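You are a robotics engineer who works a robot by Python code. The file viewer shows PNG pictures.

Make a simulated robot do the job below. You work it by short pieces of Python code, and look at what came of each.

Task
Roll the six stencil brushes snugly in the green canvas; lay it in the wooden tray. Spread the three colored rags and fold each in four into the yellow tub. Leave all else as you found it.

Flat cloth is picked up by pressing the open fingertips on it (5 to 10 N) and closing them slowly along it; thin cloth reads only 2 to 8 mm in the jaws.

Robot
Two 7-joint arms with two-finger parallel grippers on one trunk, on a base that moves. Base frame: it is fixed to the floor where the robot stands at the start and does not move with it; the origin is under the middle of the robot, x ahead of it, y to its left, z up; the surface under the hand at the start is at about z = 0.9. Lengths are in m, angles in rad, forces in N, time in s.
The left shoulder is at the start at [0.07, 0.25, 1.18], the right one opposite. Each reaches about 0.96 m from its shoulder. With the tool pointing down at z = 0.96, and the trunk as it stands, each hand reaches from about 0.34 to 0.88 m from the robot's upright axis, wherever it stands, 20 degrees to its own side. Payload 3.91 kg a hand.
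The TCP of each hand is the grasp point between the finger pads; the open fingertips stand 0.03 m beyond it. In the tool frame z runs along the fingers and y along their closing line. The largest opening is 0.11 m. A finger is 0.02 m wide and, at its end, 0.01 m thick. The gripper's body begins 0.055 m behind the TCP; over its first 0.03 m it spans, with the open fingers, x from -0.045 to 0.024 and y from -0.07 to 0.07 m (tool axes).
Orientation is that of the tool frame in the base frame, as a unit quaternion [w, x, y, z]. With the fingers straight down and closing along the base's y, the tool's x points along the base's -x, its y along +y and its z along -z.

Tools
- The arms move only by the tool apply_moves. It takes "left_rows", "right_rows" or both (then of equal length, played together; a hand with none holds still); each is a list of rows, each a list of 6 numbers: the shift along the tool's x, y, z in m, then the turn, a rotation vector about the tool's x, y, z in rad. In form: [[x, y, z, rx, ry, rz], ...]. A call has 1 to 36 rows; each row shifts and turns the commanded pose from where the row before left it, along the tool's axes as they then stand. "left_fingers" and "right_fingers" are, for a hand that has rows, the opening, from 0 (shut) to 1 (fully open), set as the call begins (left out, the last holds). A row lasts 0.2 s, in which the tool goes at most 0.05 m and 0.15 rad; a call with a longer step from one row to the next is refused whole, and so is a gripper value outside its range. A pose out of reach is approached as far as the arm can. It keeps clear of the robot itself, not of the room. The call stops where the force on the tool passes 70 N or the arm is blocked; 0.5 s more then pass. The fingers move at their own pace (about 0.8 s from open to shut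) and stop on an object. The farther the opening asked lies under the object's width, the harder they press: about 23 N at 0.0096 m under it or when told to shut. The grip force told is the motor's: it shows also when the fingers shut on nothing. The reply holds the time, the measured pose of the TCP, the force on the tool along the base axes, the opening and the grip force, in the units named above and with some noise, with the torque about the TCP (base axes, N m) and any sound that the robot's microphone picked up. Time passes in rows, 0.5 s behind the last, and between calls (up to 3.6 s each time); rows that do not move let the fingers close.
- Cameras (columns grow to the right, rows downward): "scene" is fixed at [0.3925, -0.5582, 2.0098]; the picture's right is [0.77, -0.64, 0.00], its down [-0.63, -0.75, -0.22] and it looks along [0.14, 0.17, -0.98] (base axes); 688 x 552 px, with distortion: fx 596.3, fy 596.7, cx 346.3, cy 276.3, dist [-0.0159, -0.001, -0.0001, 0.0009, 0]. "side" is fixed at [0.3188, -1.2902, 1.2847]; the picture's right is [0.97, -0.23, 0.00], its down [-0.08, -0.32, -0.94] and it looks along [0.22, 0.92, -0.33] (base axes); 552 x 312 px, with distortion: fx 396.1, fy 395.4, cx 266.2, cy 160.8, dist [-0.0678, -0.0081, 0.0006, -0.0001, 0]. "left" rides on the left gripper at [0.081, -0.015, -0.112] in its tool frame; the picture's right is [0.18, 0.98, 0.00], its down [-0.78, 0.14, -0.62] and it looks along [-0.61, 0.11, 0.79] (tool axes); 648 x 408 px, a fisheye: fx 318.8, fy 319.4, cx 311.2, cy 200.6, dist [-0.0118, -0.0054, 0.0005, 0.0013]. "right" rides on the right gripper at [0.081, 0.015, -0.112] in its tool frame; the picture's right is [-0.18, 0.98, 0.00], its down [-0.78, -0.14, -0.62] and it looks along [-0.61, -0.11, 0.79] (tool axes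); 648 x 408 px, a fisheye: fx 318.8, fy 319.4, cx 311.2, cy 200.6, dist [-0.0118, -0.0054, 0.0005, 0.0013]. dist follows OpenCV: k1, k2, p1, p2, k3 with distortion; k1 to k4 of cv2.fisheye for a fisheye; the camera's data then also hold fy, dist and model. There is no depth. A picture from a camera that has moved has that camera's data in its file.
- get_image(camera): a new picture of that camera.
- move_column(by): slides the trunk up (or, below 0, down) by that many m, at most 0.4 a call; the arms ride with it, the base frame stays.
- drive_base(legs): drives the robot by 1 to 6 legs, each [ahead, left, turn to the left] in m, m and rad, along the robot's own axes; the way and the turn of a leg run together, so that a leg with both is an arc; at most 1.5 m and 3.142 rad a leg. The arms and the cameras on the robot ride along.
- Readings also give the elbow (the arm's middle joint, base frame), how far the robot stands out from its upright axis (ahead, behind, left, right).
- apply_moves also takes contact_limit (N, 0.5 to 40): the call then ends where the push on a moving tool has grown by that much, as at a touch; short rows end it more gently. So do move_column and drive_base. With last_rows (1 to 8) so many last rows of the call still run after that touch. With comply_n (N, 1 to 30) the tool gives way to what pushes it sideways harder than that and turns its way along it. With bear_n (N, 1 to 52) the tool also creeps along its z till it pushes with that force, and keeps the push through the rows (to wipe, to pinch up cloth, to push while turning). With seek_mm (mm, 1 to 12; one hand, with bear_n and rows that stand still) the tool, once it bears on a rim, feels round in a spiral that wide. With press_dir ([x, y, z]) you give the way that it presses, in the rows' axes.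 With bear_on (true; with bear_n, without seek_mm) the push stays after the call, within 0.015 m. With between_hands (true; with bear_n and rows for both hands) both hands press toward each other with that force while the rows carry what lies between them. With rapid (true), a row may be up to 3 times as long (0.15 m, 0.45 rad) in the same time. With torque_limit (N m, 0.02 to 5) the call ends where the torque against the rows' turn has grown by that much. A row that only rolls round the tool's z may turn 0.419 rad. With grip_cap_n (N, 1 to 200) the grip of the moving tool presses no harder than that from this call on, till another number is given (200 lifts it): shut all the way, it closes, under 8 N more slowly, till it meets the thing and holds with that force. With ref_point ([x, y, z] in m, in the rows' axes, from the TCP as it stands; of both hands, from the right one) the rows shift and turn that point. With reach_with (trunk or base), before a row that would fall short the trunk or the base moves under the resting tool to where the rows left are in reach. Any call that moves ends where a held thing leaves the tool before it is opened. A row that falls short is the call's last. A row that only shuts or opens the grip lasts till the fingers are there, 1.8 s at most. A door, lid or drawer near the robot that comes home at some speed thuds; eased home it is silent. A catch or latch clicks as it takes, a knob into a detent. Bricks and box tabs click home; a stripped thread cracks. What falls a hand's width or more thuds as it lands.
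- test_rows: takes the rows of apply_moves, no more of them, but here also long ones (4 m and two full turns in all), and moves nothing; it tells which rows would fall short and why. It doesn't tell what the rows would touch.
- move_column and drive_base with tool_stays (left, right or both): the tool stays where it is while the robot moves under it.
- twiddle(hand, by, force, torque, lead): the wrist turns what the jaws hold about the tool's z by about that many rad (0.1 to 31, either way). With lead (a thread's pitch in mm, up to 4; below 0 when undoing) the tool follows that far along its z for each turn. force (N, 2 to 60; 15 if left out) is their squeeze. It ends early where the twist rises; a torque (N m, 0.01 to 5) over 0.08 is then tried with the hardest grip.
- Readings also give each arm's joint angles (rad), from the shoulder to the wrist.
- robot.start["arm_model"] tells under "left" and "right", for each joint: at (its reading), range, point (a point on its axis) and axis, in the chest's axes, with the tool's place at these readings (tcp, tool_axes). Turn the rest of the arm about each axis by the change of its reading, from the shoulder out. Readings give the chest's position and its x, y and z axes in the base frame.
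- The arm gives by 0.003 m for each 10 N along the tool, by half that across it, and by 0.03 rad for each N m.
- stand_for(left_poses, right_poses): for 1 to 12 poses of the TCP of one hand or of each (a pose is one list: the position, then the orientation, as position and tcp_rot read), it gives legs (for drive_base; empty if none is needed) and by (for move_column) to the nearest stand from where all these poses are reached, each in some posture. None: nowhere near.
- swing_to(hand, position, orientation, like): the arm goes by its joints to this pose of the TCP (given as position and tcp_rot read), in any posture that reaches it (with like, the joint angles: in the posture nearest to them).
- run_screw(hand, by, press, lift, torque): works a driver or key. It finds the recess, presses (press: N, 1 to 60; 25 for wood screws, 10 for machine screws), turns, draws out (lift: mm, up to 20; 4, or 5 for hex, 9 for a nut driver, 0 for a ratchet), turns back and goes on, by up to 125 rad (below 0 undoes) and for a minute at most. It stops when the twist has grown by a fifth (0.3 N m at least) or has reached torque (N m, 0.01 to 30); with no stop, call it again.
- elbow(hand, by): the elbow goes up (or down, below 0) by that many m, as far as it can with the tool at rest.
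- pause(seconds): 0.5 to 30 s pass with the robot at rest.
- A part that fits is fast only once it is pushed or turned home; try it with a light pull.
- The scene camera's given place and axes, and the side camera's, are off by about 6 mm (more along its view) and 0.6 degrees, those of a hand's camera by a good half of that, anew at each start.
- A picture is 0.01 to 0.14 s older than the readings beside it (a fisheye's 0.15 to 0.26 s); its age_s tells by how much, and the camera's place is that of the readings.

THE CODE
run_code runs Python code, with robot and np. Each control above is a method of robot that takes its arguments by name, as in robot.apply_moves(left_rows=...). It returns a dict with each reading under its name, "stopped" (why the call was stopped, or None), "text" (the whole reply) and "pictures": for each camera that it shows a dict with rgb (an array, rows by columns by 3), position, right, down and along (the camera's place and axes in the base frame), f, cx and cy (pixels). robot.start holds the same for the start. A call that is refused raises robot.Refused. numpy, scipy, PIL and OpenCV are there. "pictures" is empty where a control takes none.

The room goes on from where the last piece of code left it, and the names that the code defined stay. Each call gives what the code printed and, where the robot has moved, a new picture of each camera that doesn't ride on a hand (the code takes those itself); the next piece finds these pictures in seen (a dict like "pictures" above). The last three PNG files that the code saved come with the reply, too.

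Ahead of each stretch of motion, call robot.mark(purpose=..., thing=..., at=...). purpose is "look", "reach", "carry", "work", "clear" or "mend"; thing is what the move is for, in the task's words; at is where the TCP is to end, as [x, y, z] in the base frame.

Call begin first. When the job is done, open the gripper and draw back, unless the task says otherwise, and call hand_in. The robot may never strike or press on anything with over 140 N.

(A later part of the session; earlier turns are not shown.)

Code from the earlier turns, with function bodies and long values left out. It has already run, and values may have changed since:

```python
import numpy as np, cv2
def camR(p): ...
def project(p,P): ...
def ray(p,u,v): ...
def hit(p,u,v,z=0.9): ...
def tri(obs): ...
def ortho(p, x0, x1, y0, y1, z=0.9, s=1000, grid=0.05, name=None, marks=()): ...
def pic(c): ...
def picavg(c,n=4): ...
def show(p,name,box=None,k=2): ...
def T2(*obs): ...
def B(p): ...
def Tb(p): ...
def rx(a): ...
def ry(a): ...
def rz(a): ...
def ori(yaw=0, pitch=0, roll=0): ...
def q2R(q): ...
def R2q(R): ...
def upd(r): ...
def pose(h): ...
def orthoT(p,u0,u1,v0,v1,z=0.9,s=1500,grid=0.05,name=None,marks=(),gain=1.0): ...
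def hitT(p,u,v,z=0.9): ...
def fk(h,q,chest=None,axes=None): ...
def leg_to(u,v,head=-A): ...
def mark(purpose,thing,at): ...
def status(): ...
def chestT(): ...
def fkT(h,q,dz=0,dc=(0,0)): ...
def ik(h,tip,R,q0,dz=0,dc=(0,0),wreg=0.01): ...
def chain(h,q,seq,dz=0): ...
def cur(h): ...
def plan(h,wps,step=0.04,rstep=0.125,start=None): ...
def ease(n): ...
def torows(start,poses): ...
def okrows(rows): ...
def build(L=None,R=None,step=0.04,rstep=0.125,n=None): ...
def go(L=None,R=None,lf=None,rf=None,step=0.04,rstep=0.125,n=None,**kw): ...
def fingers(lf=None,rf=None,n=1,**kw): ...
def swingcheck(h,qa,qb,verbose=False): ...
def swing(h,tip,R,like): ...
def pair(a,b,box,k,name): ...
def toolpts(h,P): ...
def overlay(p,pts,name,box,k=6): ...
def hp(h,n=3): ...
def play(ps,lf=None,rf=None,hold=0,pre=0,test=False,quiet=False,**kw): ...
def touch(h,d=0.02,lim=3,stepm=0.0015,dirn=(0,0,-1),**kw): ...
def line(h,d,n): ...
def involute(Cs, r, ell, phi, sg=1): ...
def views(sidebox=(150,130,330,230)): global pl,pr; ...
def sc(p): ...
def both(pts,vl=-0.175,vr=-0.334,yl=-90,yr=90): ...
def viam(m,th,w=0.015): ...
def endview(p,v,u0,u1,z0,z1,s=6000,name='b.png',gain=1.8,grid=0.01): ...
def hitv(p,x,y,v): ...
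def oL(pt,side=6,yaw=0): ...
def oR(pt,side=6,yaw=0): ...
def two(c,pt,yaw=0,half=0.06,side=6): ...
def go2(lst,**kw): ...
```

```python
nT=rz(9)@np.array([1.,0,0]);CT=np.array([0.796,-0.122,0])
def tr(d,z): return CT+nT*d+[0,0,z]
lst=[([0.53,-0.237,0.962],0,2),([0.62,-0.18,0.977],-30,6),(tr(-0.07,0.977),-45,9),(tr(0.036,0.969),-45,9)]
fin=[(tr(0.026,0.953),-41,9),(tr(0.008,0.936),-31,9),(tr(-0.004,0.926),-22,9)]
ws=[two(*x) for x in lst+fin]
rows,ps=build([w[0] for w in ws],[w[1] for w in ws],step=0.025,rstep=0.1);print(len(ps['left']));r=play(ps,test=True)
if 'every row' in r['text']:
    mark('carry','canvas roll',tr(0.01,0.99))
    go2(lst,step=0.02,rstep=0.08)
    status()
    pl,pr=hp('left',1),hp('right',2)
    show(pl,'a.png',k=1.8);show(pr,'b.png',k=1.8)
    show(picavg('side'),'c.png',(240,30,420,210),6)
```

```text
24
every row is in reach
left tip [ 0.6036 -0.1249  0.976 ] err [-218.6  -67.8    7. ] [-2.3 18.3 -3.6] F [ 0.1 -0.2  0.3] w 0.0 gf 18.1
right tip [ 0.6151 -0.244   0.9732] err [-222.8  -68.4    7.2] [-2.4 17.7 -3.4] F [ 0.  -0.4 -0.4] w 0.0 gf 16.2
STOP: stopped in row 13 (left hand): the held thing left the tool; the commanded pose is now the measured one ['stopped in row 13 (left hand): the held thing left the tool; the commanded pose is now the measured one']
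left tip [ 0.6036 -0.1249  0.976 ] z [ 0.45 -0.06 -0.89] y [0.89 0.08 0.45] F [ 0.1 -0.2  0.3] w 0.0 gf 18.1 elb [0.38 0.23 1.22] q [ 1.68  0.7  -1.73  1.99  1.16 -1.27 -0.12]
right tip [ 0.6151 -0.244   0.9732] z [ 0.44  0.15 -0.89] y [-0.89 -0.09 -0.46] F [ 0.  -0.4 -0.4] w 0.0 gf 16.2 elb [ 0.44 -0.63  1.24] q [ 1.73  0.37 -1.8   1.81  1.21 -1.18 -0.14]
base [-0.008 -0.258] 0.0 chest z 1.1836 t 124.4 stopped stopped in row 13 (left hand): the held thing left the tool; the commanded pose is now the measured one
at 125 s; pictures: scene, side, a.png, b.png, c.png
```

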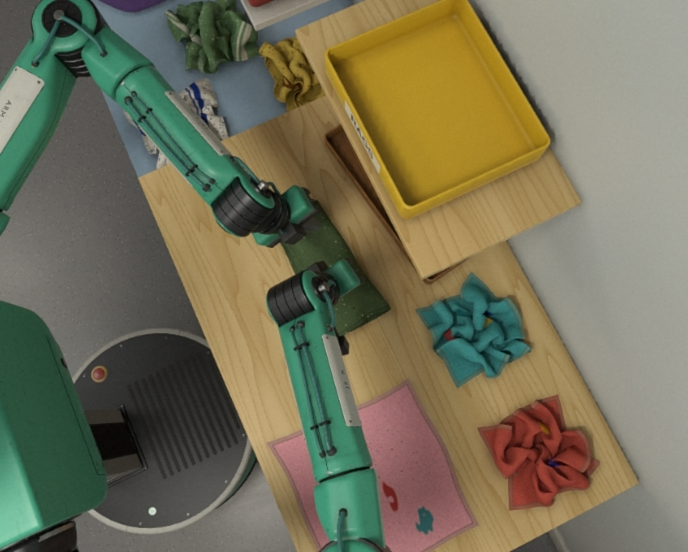

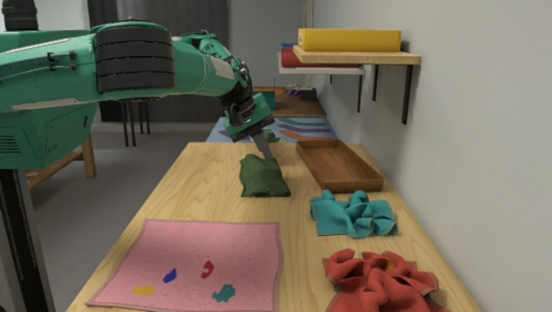

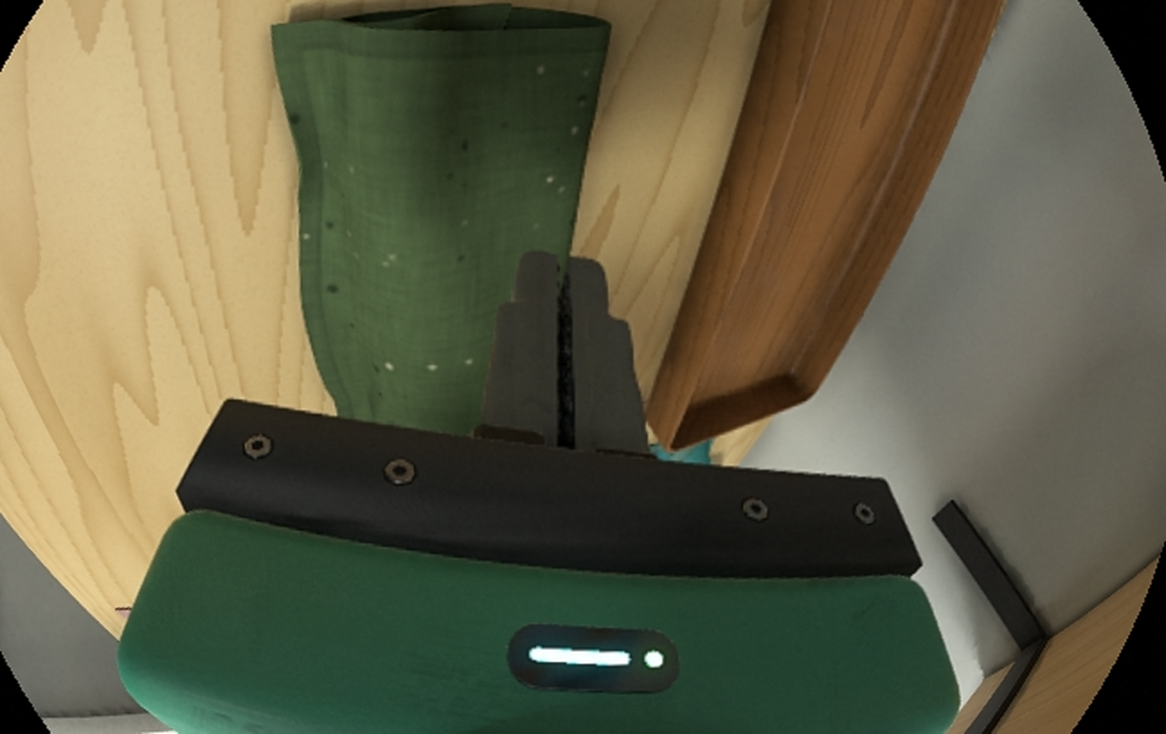

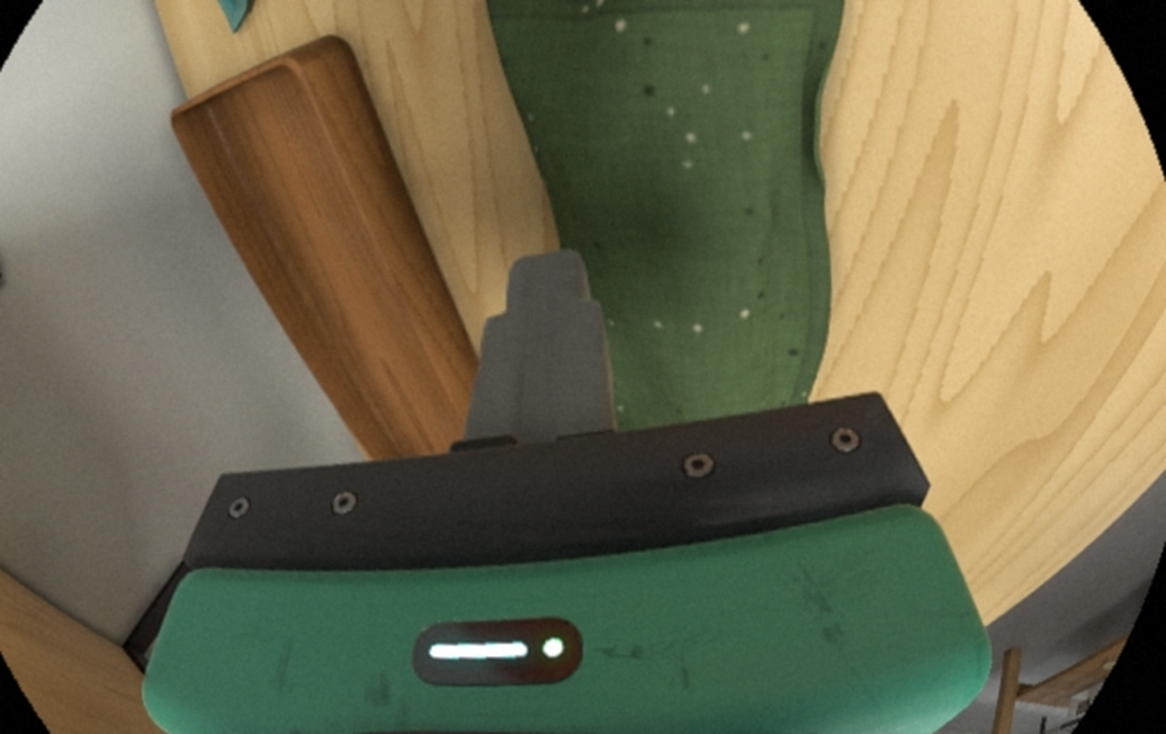

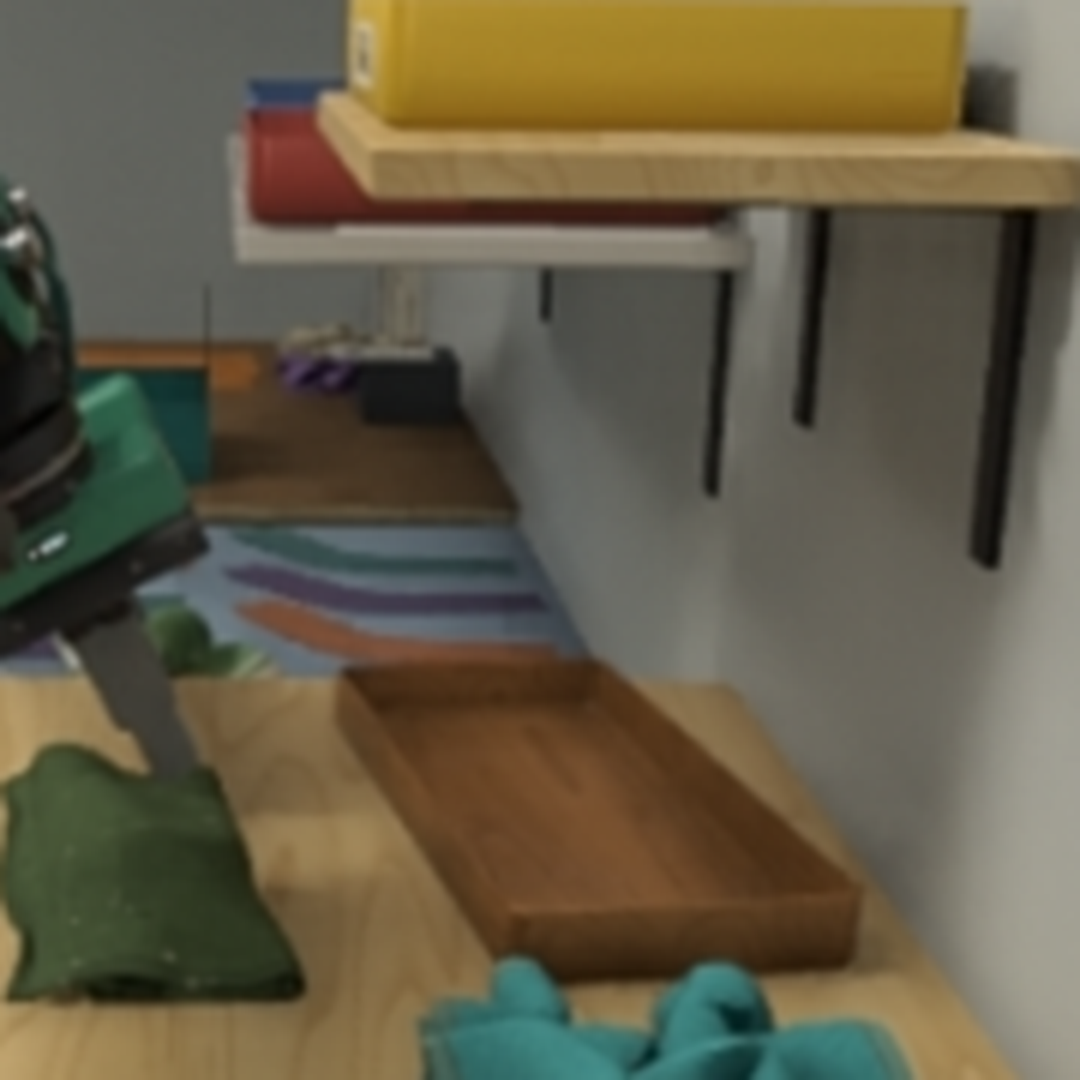

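```python
S2=picavg('scene',8);D2=picavg('side',8);pl=hp('left',2);pr=hp('right',4)
orthoT(sc(S2),0.50,0.74,-0.36,-0.02,z=0.912,s=4000,grid=0.01,name='a.png',gain=1.6)
orthoT(pl,0.50,0.74,-0.26,-0.02,z=0.912,s=4000,grid=0.01,name='b.png',gain=1.8)
endview(D2,-0.31,0.54,0.70,0.885,0.98,name='c.png',gain=2.4)
```

```text
at 125 s; pictures: a.png, b.png, c.png
```

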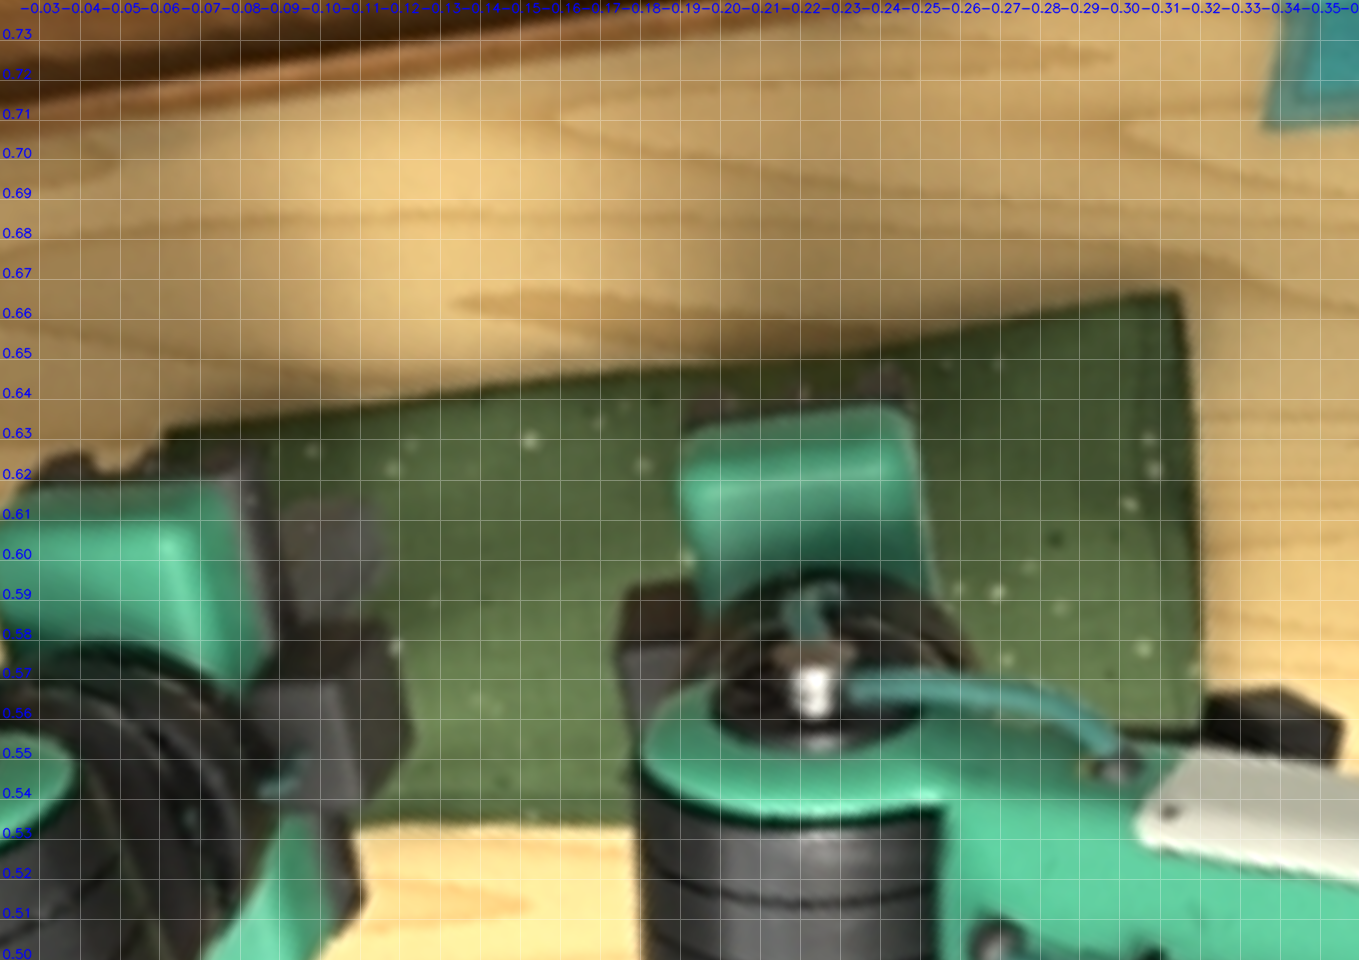

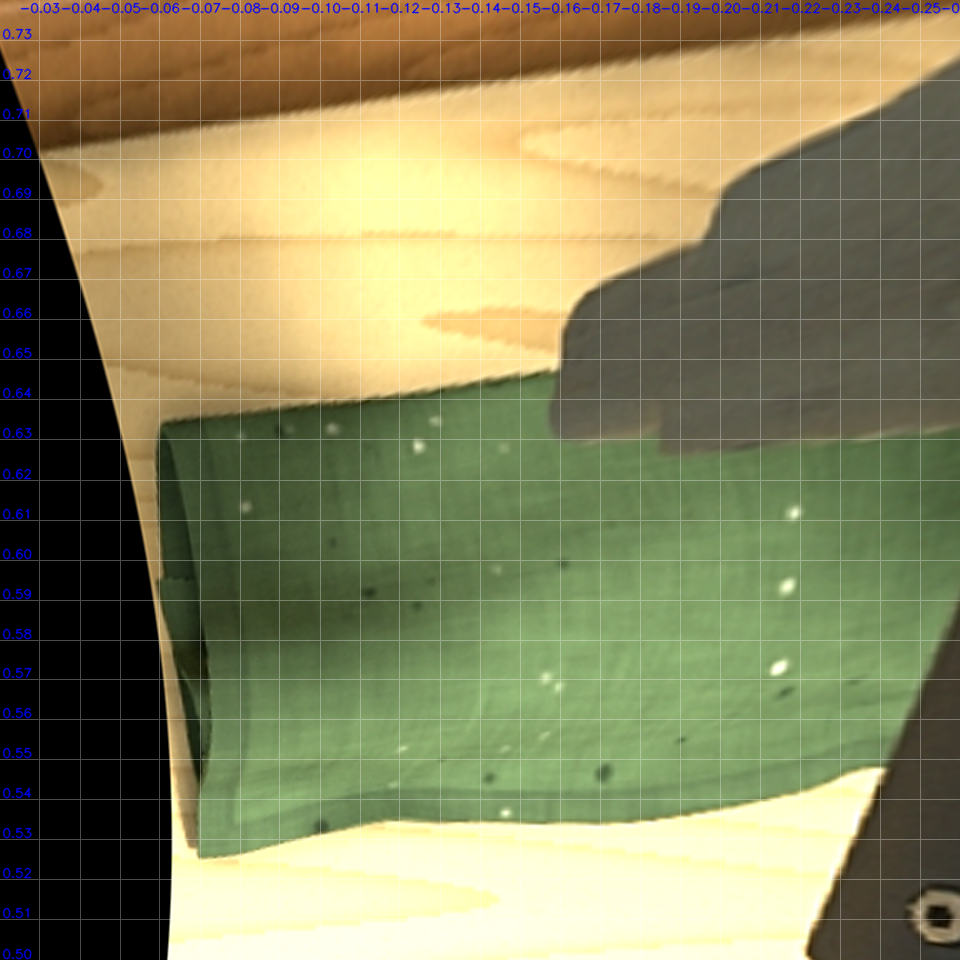

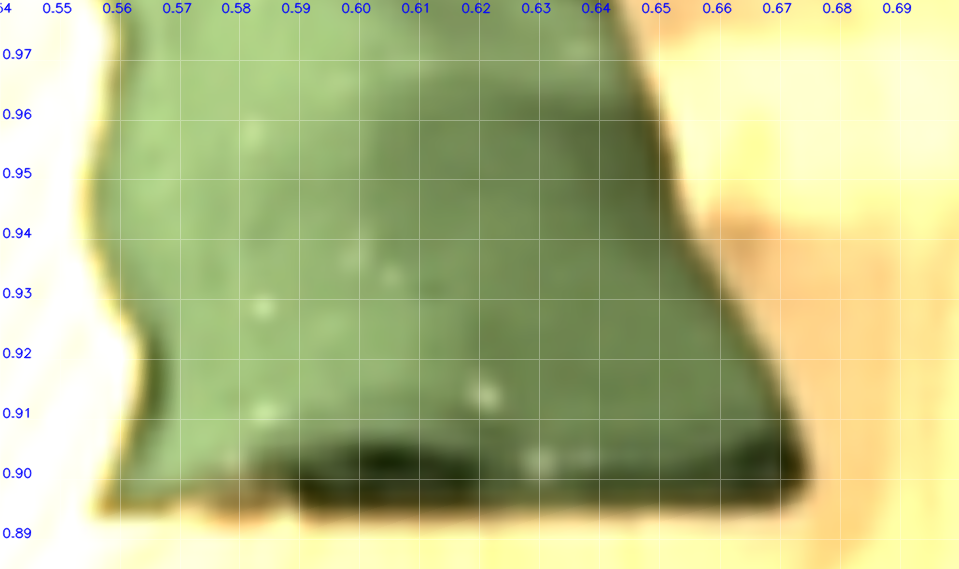

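```python
mark('mend','canvas roll',[0.595,-0.13,0.94])
go2([([0.603,-0.19,0.95],-8,6),([0.602,-0.19,0.93],0,6)],lf=0.11,rf=0.11,step=0.02)
pl,pr=hp('left',2),hp('right',3)
orthoT(pl,0.50,0.70,-0.24,-0.02,z=0.91,s=4000,grid=0.01,name='a.png',gain=1.8)
orthoT(pr,0.50,0.70,-0.35,-0.15,z=0.907,s=4000,grid=0.01,name='b.png',gain=1.6)
```

```text
left tip [ 0.5958 -0.1313  0.9302] err [ 0.1 -1.   0.2] [-0.3  0.1  0. ] F [-0.4 -0.2  0. ] w 0.1101 gf 0.2
right tip [ 0.6046 -0.2498  0.9275] err [-0.7 -0.1  0.5] [-0.2 -0.2 -0. ] F [-0.5 -0.1  0.2] w 0.1101 gf 0.0
at 127 s; pictures: scene, side, a.png, b.png
```

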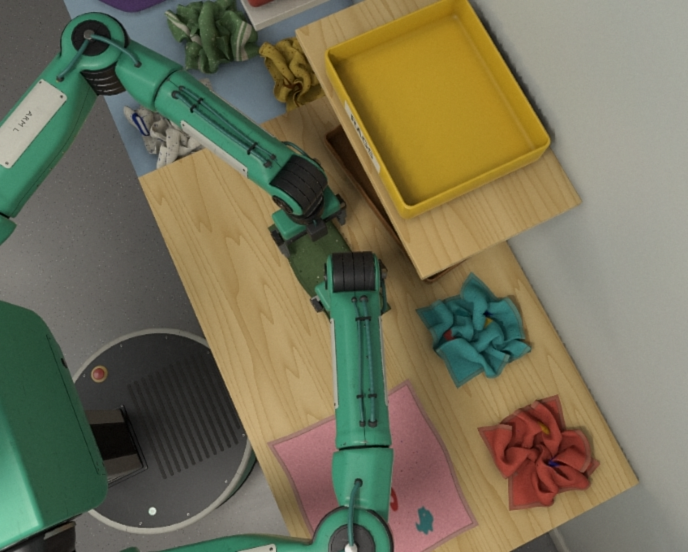

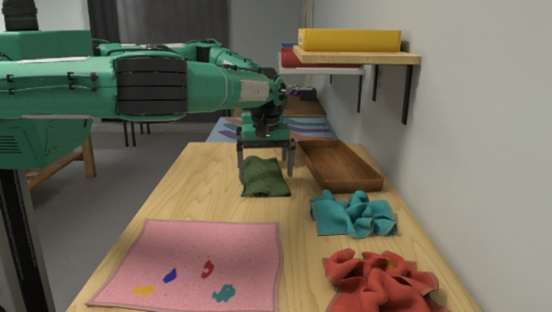

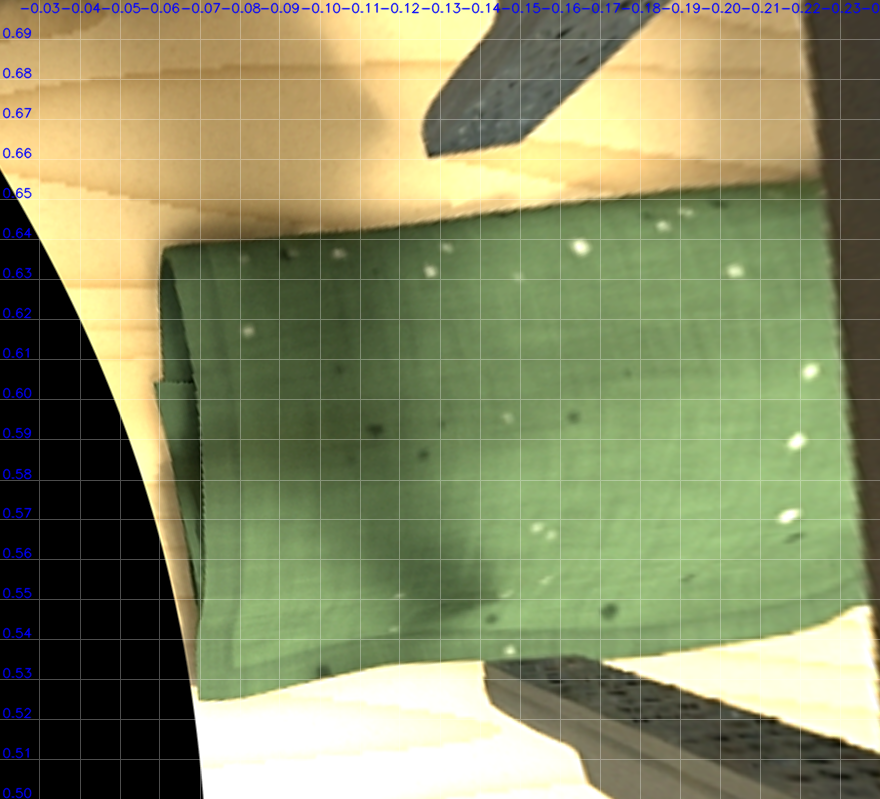

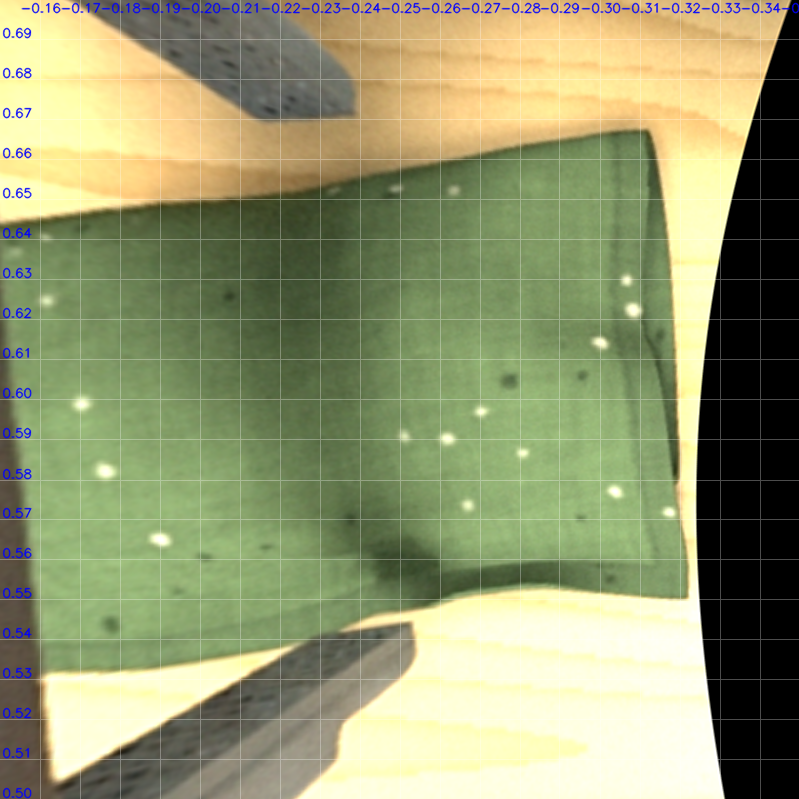

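```python
mark('mend','canvas roll',[0.485,-0.16,0.937])
go2([([0.604,-0.19,0.9075],0,6)],step=0.012)
go2([([0.585,-0.192,0.9075],0,5),([0.484,-0.215,0.9075],0,0)],lf=0.093,rf=0.093,step=0.016)
pl,pr=hp('left',2),hp('right',3)
orthoT(pl,0.38,0.58,-0.26,-0.05,z=0.91,s=4000,grid=0.01,name='a.png',gain=1.8)
orthoT(pr,0.38,0.58,-0.38,-0.17,z=0.907,s=4000,grid=0.01,name='b.png',gain=1.6)
show(picavg('side'),'c.png',(150,130,330,230),6)
```

```text
left tip [ 0.5971 -0.1308  0.9078] err [-0.6 -0.5  0.3] [0.1 0.1 0. ] F [-0.1 -0.3  0.3] w 0.1101 gf 0.1
right tip [ 0.6073 -0.2501  0.9041] err [ 0.  -0.5 -0.4] [-0.2 -0.  -0. ] F [-0.1  0.2  0.4] w 0.1101 gf 0.1
left tip [ 0.484  -0.1547  0.9069] err [ 0.   0.3 -0.6] [ 0.3 -0.2  0.1] F [ 0.5 -0.3  0.4] w 0.0931 gf 0.8
right tip [ 0.4816 -0.2749  0.9052] err [0.6 0.1 0.7] [0.4 0.1 0. ] F [0.1 0.1 0. ] w 0.093 gf 0.0
at 131 s; pictures: scene, side, a.png, b.png, c.png
```

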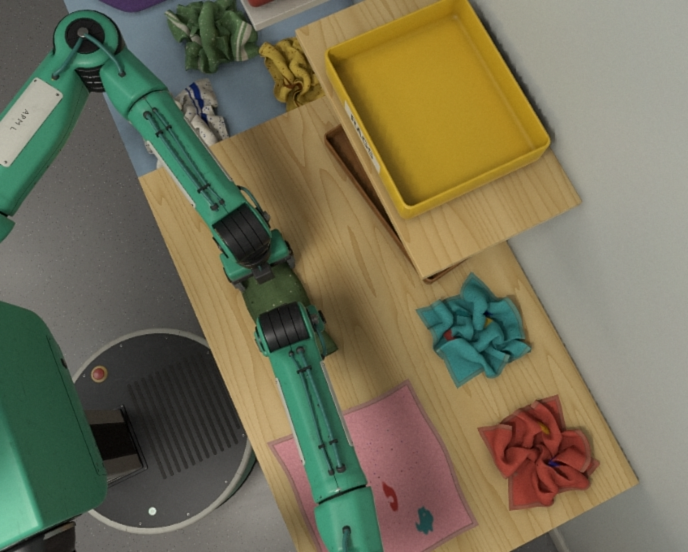

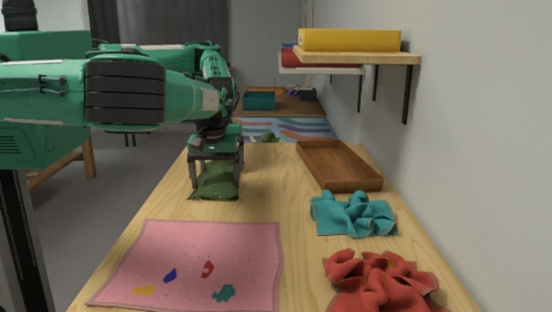

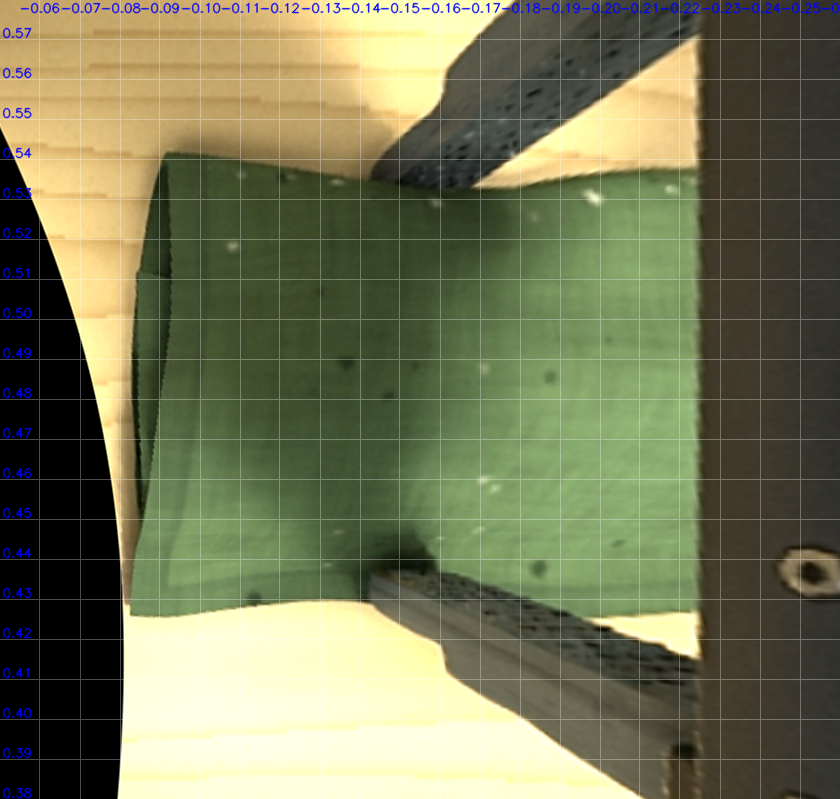

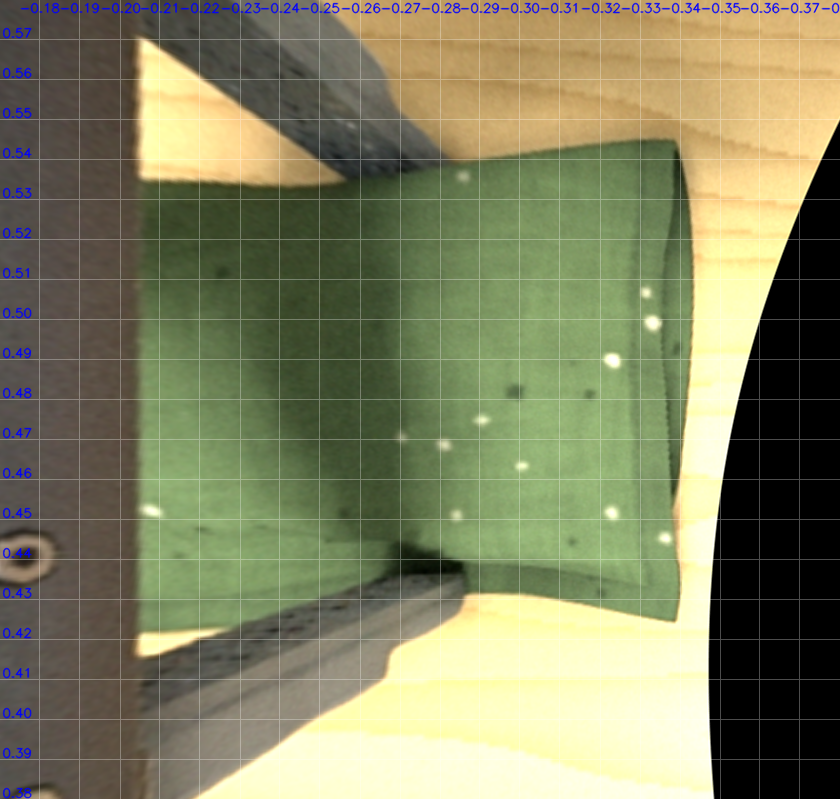

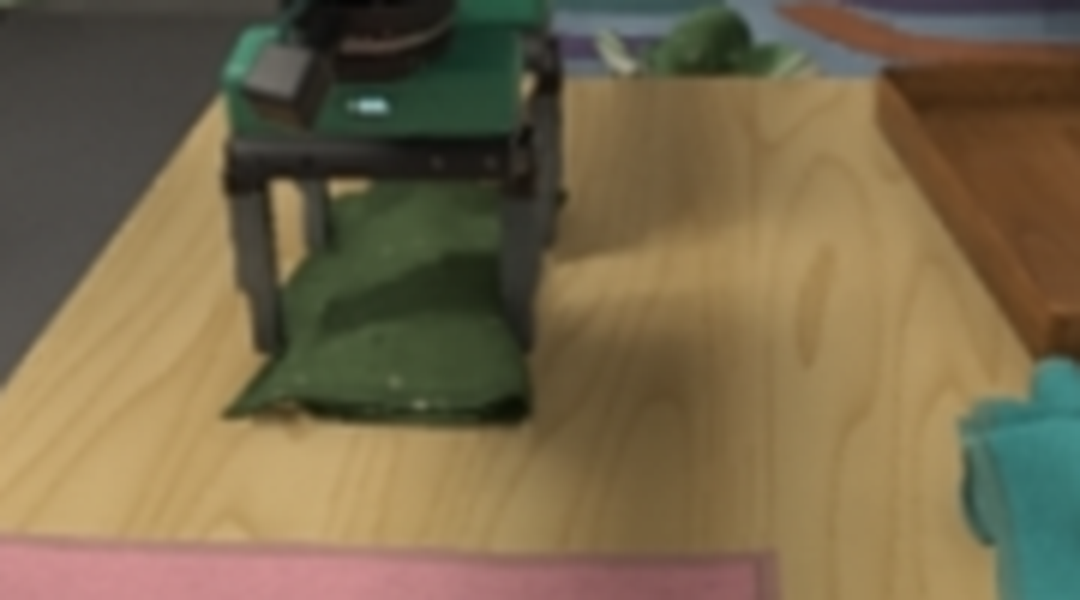

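```python
mark('mend','outer edge of the canvas',[0.435,-0.135,0.94])
go(L=[([0.486,-0.152,0.93],oL(0)),([0.47,-0.145,0.95],oL(0,3))],R=[([0.483,-0.278,0.927],oR(0)),([0.468,-0.284,0.947],oR(0,3))],step=0.015,lf=0.1,rf=0.1)
go(L=[([0.44,-0.137,0.94],ori(-90)),([0.433,-0.135,0.917],ori(-90))],R=[([0.438,-0.289,0.937],ori(90)),([0.433,-0.29,0.914],ori(90))],step=0.015,lf=0.026,rf=0.026)
pl,pr=hp('left',2),hp('right',3)
orthoT(pl,0.38,0.58,-0.24,-0.05,z=0.905,s=4000,grid=0.01,name='a.png',gain=1.8)
orthoT(pr,0.38,0.58,-0.38,-0.19,z=0.902,s=4000,grid=0.01,name='b.png',gain=1.6)
show(picavg('side'),'c.png',(150,130,330,230),6)
```

```text
left tip [ 0.4709 -0.1446  0.95  ] err [0.9 0.4 0. ] [-0.2 -0.  -0.1] F [ 0.1 -0.3  0. ] w 0.1002 gf 0.2
right tip [ 0.4679 -0.2842  0.9468] err [-0.1 -0.2 -0.2] [ 0. -0.  0.] F [0.  0.  0.1] w 0.1 gf 0.1
left tip [ 0.4321 -0.1353  0.9175] err [-0.9 -0.3  0.5] [ 0.1  0.2 -0.2] F [-0.3 -0.2  0. ] w 0.0262 gf 0.0
right tip [ 0.4325 -0.2895  0.914 ] err [-0.5  0.5  0. ] [-0.1  0.2 -0. ] F [-0.2 -0.1  0.3] w 0.0261 gf 0.0
at 133 s; pictures: scene, side, a.png, b.png, c.png
```

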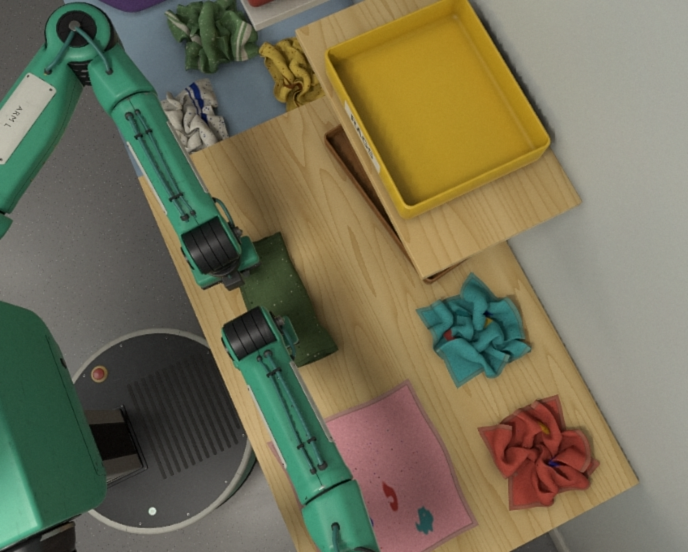

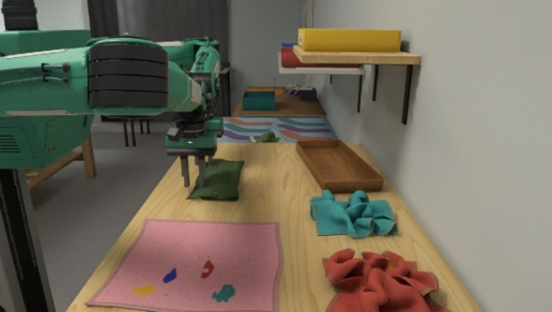

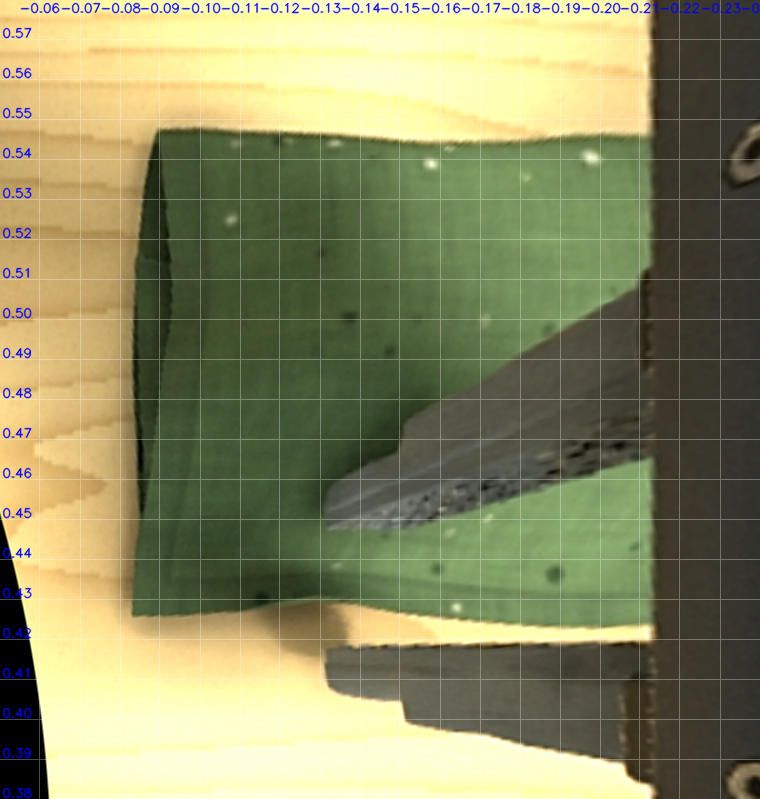

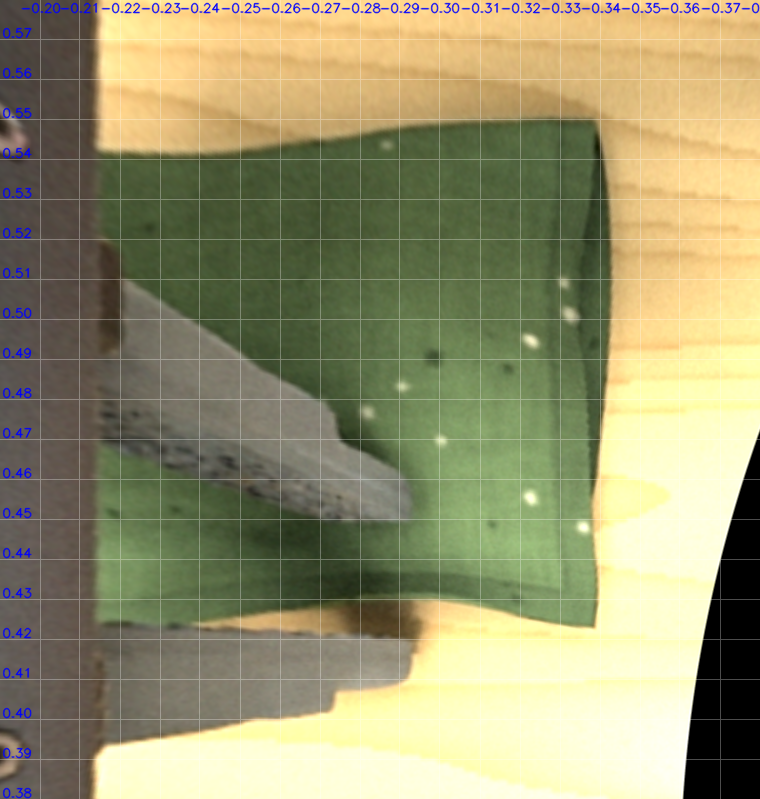

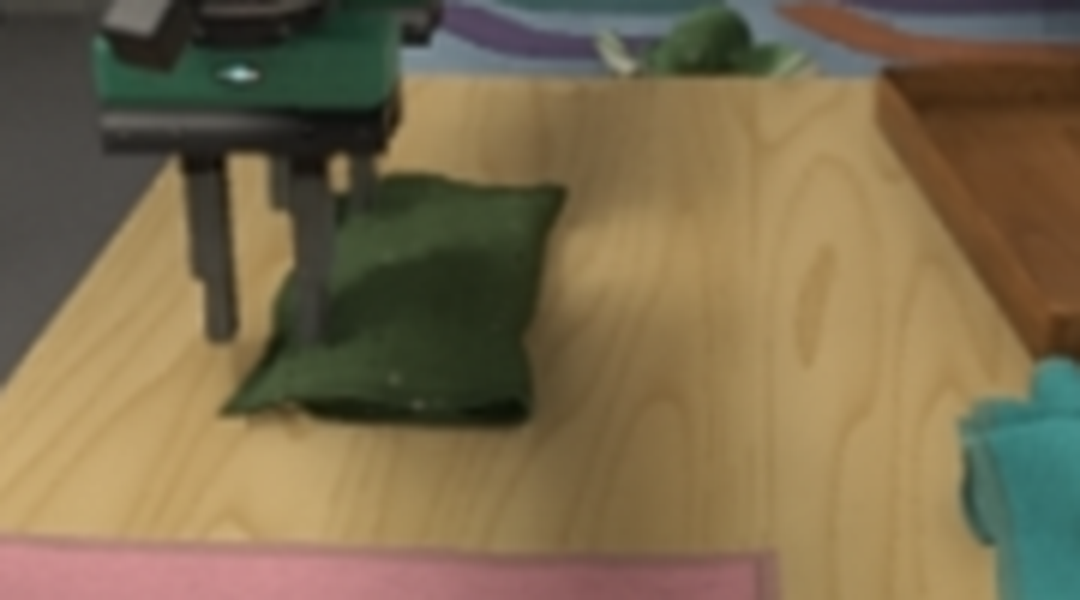

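```python
go(L=[([0.4325,-0.135,0.9052],ori(-90))],R=[([0.4325,-0.29,0.9025],ori(90))],step=0.005)
r=play({'left':[cur('left')]*3,'right':[cur('right')]*3},bear_n=5)
r=play({'left':line('left',[0.009,0,0],8),'right':line('right',[0.009,0,0],8)},lf=0,rf=0,bear_n=5,grip_cap_n=7.5,hold=1)
views()
```

```text
left tip [ 0.4326 -0.135   0.9124] err [ 0.1 -0.   7.2] [-0.4 -1.   0.3] F [-3.1  1.3 19.2] w 0.0254 gf 0.1
right tip [ 0.432  -0.2906  0.9027] err [-0.5 -0.6  0.2] [-0.1  0.2 -0. ] F [-0.9  0.7  1.5] w 0.0259 gf 0.0
left tip [ 0.4328 -0.1352  0.9132] err [ 0.3 -0.2  0.8] [ 0.1  0.8 -0.1] F [-1.5 -0.3  5.3] w 0.0258 gf 0.0
right tip [ 0.4324 -0.2907  0.9013] err [ 0.4 -0.1 -1.4] [ 0.2 -0.6  0. ] F [-0.3  0.5  2.5] w 0.0262 gf 0.4
left tip [ 0.4414 -0.1348  0.9066] err [-0.4  0.4 -6.6] [0.4 0.3 0. ] F [-1.4 -0.5  5.3] w 0.0019 gf 8.7
right tip [ 0.4401 -0.2903  0.9014] err [-1.4  0.4  0.1] [-0.   0.2  0.2] F [-1.8  0.5  4.9] w 0.0019 gf 10.6
at 138 s; pictures: scene, side, a.png, b.png, c.png
```

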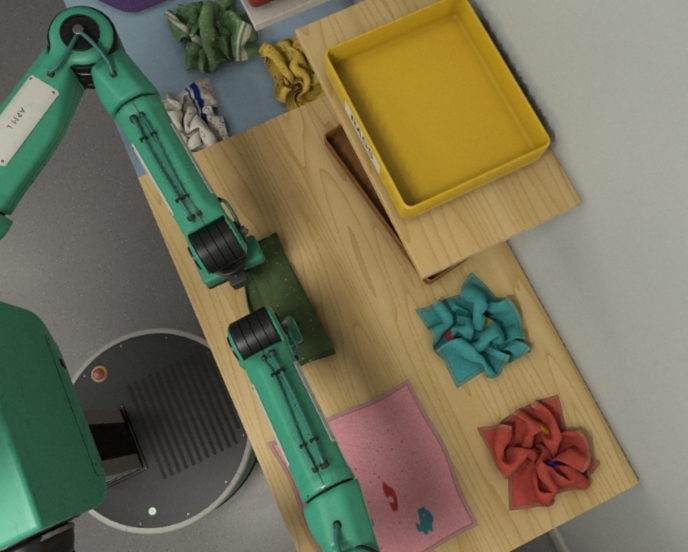

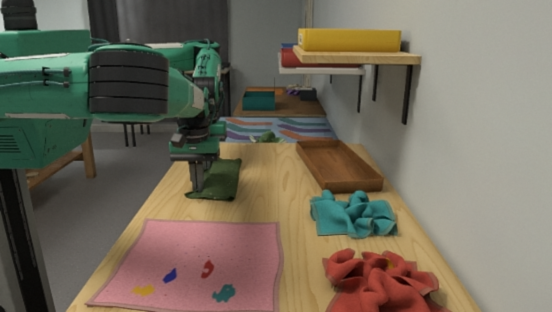

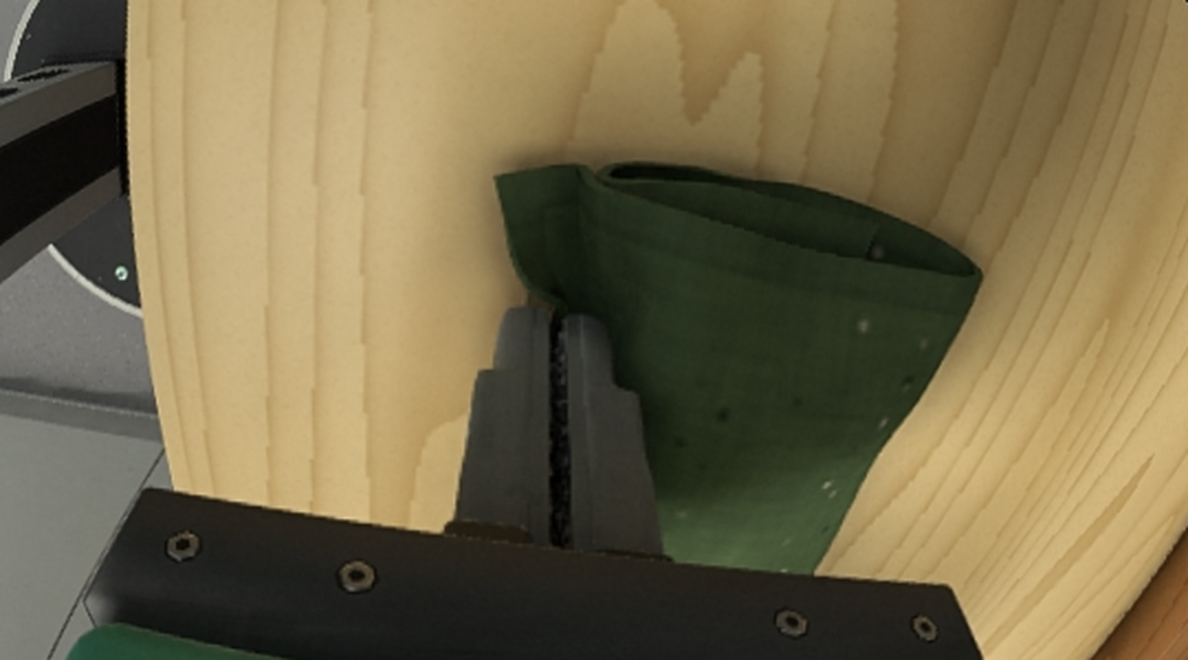

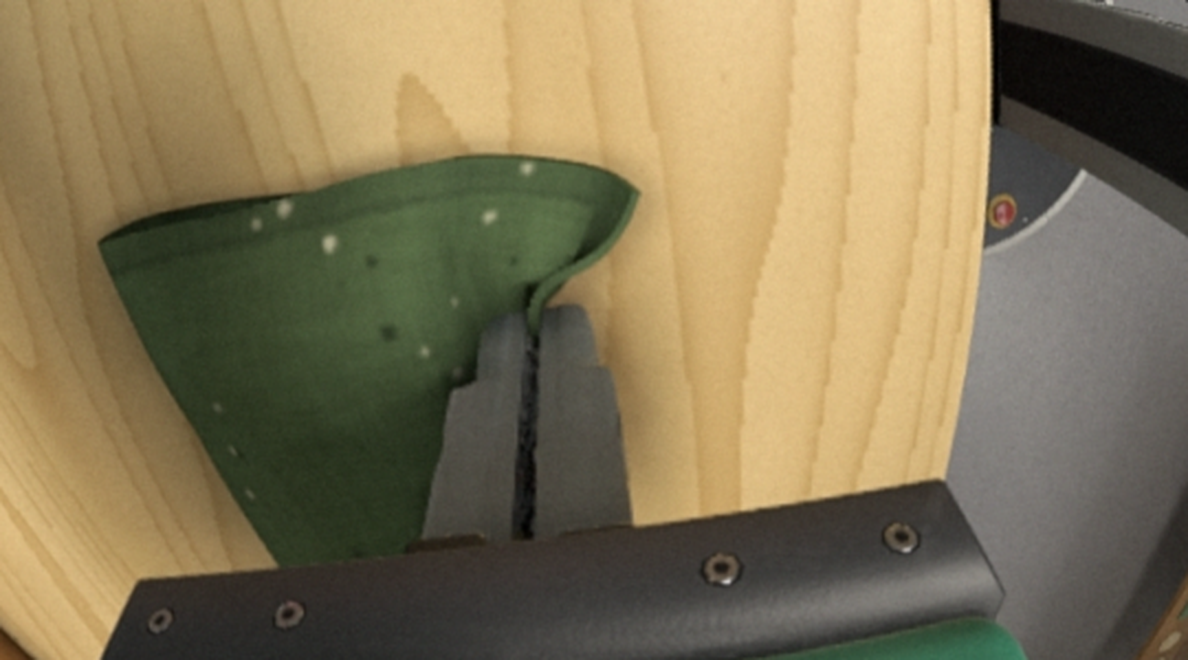

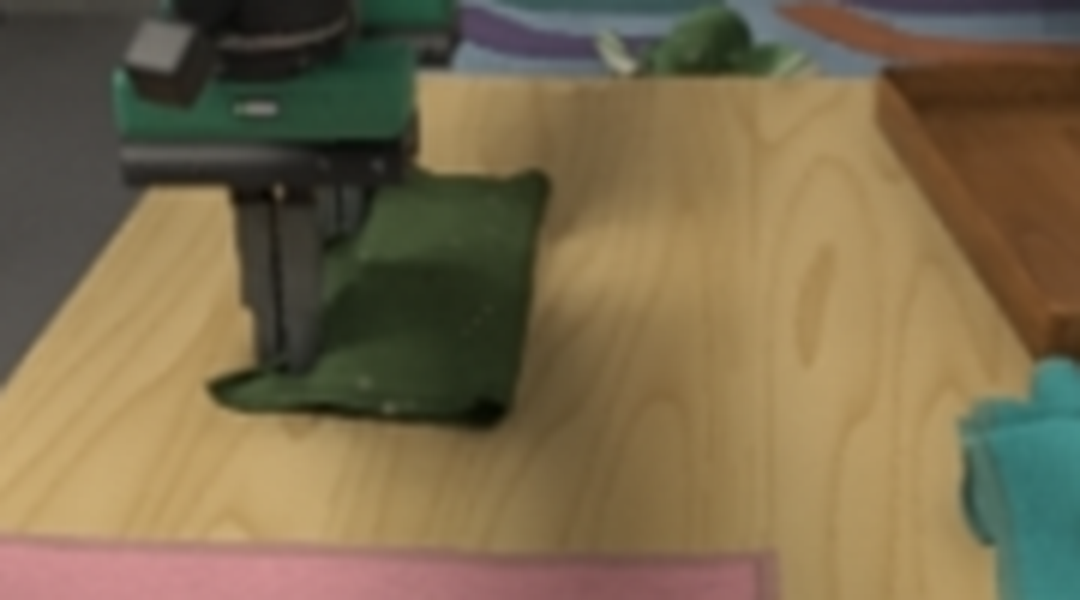

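```python
mark('mend','green canvas',[0.64,-0.135,0.945])
a=both([(0.438,0.928,0),(0.452,0.968,0),(0.49,0.998,-2),(0.54,1.003,-6),(0.585,0.982,-10),(0.618,0.95,-10),(0.636,0.918,-4)],vl=-0.135,vr=-0.29)
go(**a,step=0.02,lf=0,rf=0,grip_cap_n=15,pre=1)
pl,pr=hp('left',2),hp('right',3);S2=picavg('scene',6)
orthoT(sc(S2),0.38,0.70,-0.38,-0.05,z=0.91,s=3000,grid=0.02,name='a.png',gain=1.6)
show(pl,'b.png',k=1.8)
show(picavg('side'),'c.png',(150,130,330,230),6)
```

```text
left tip [ 0.6361 -0.1357  0.9168] err [ 0.1 -0.7 -1.2] [-0.  -0.2  0.1] F [-0.3 -0.3  0.4] w 0.0018 gf 13.9
right tip [ 0.6342 -0.291   0.9131] err [ 1.2 -1.  -1.9] [ 0.2 -0.1  0. ] F [-0.6  0.  -0.1] w 0.0019 gf 13.2
at 141 s; pictures: scene, side, a.png, b.png, c.png
```

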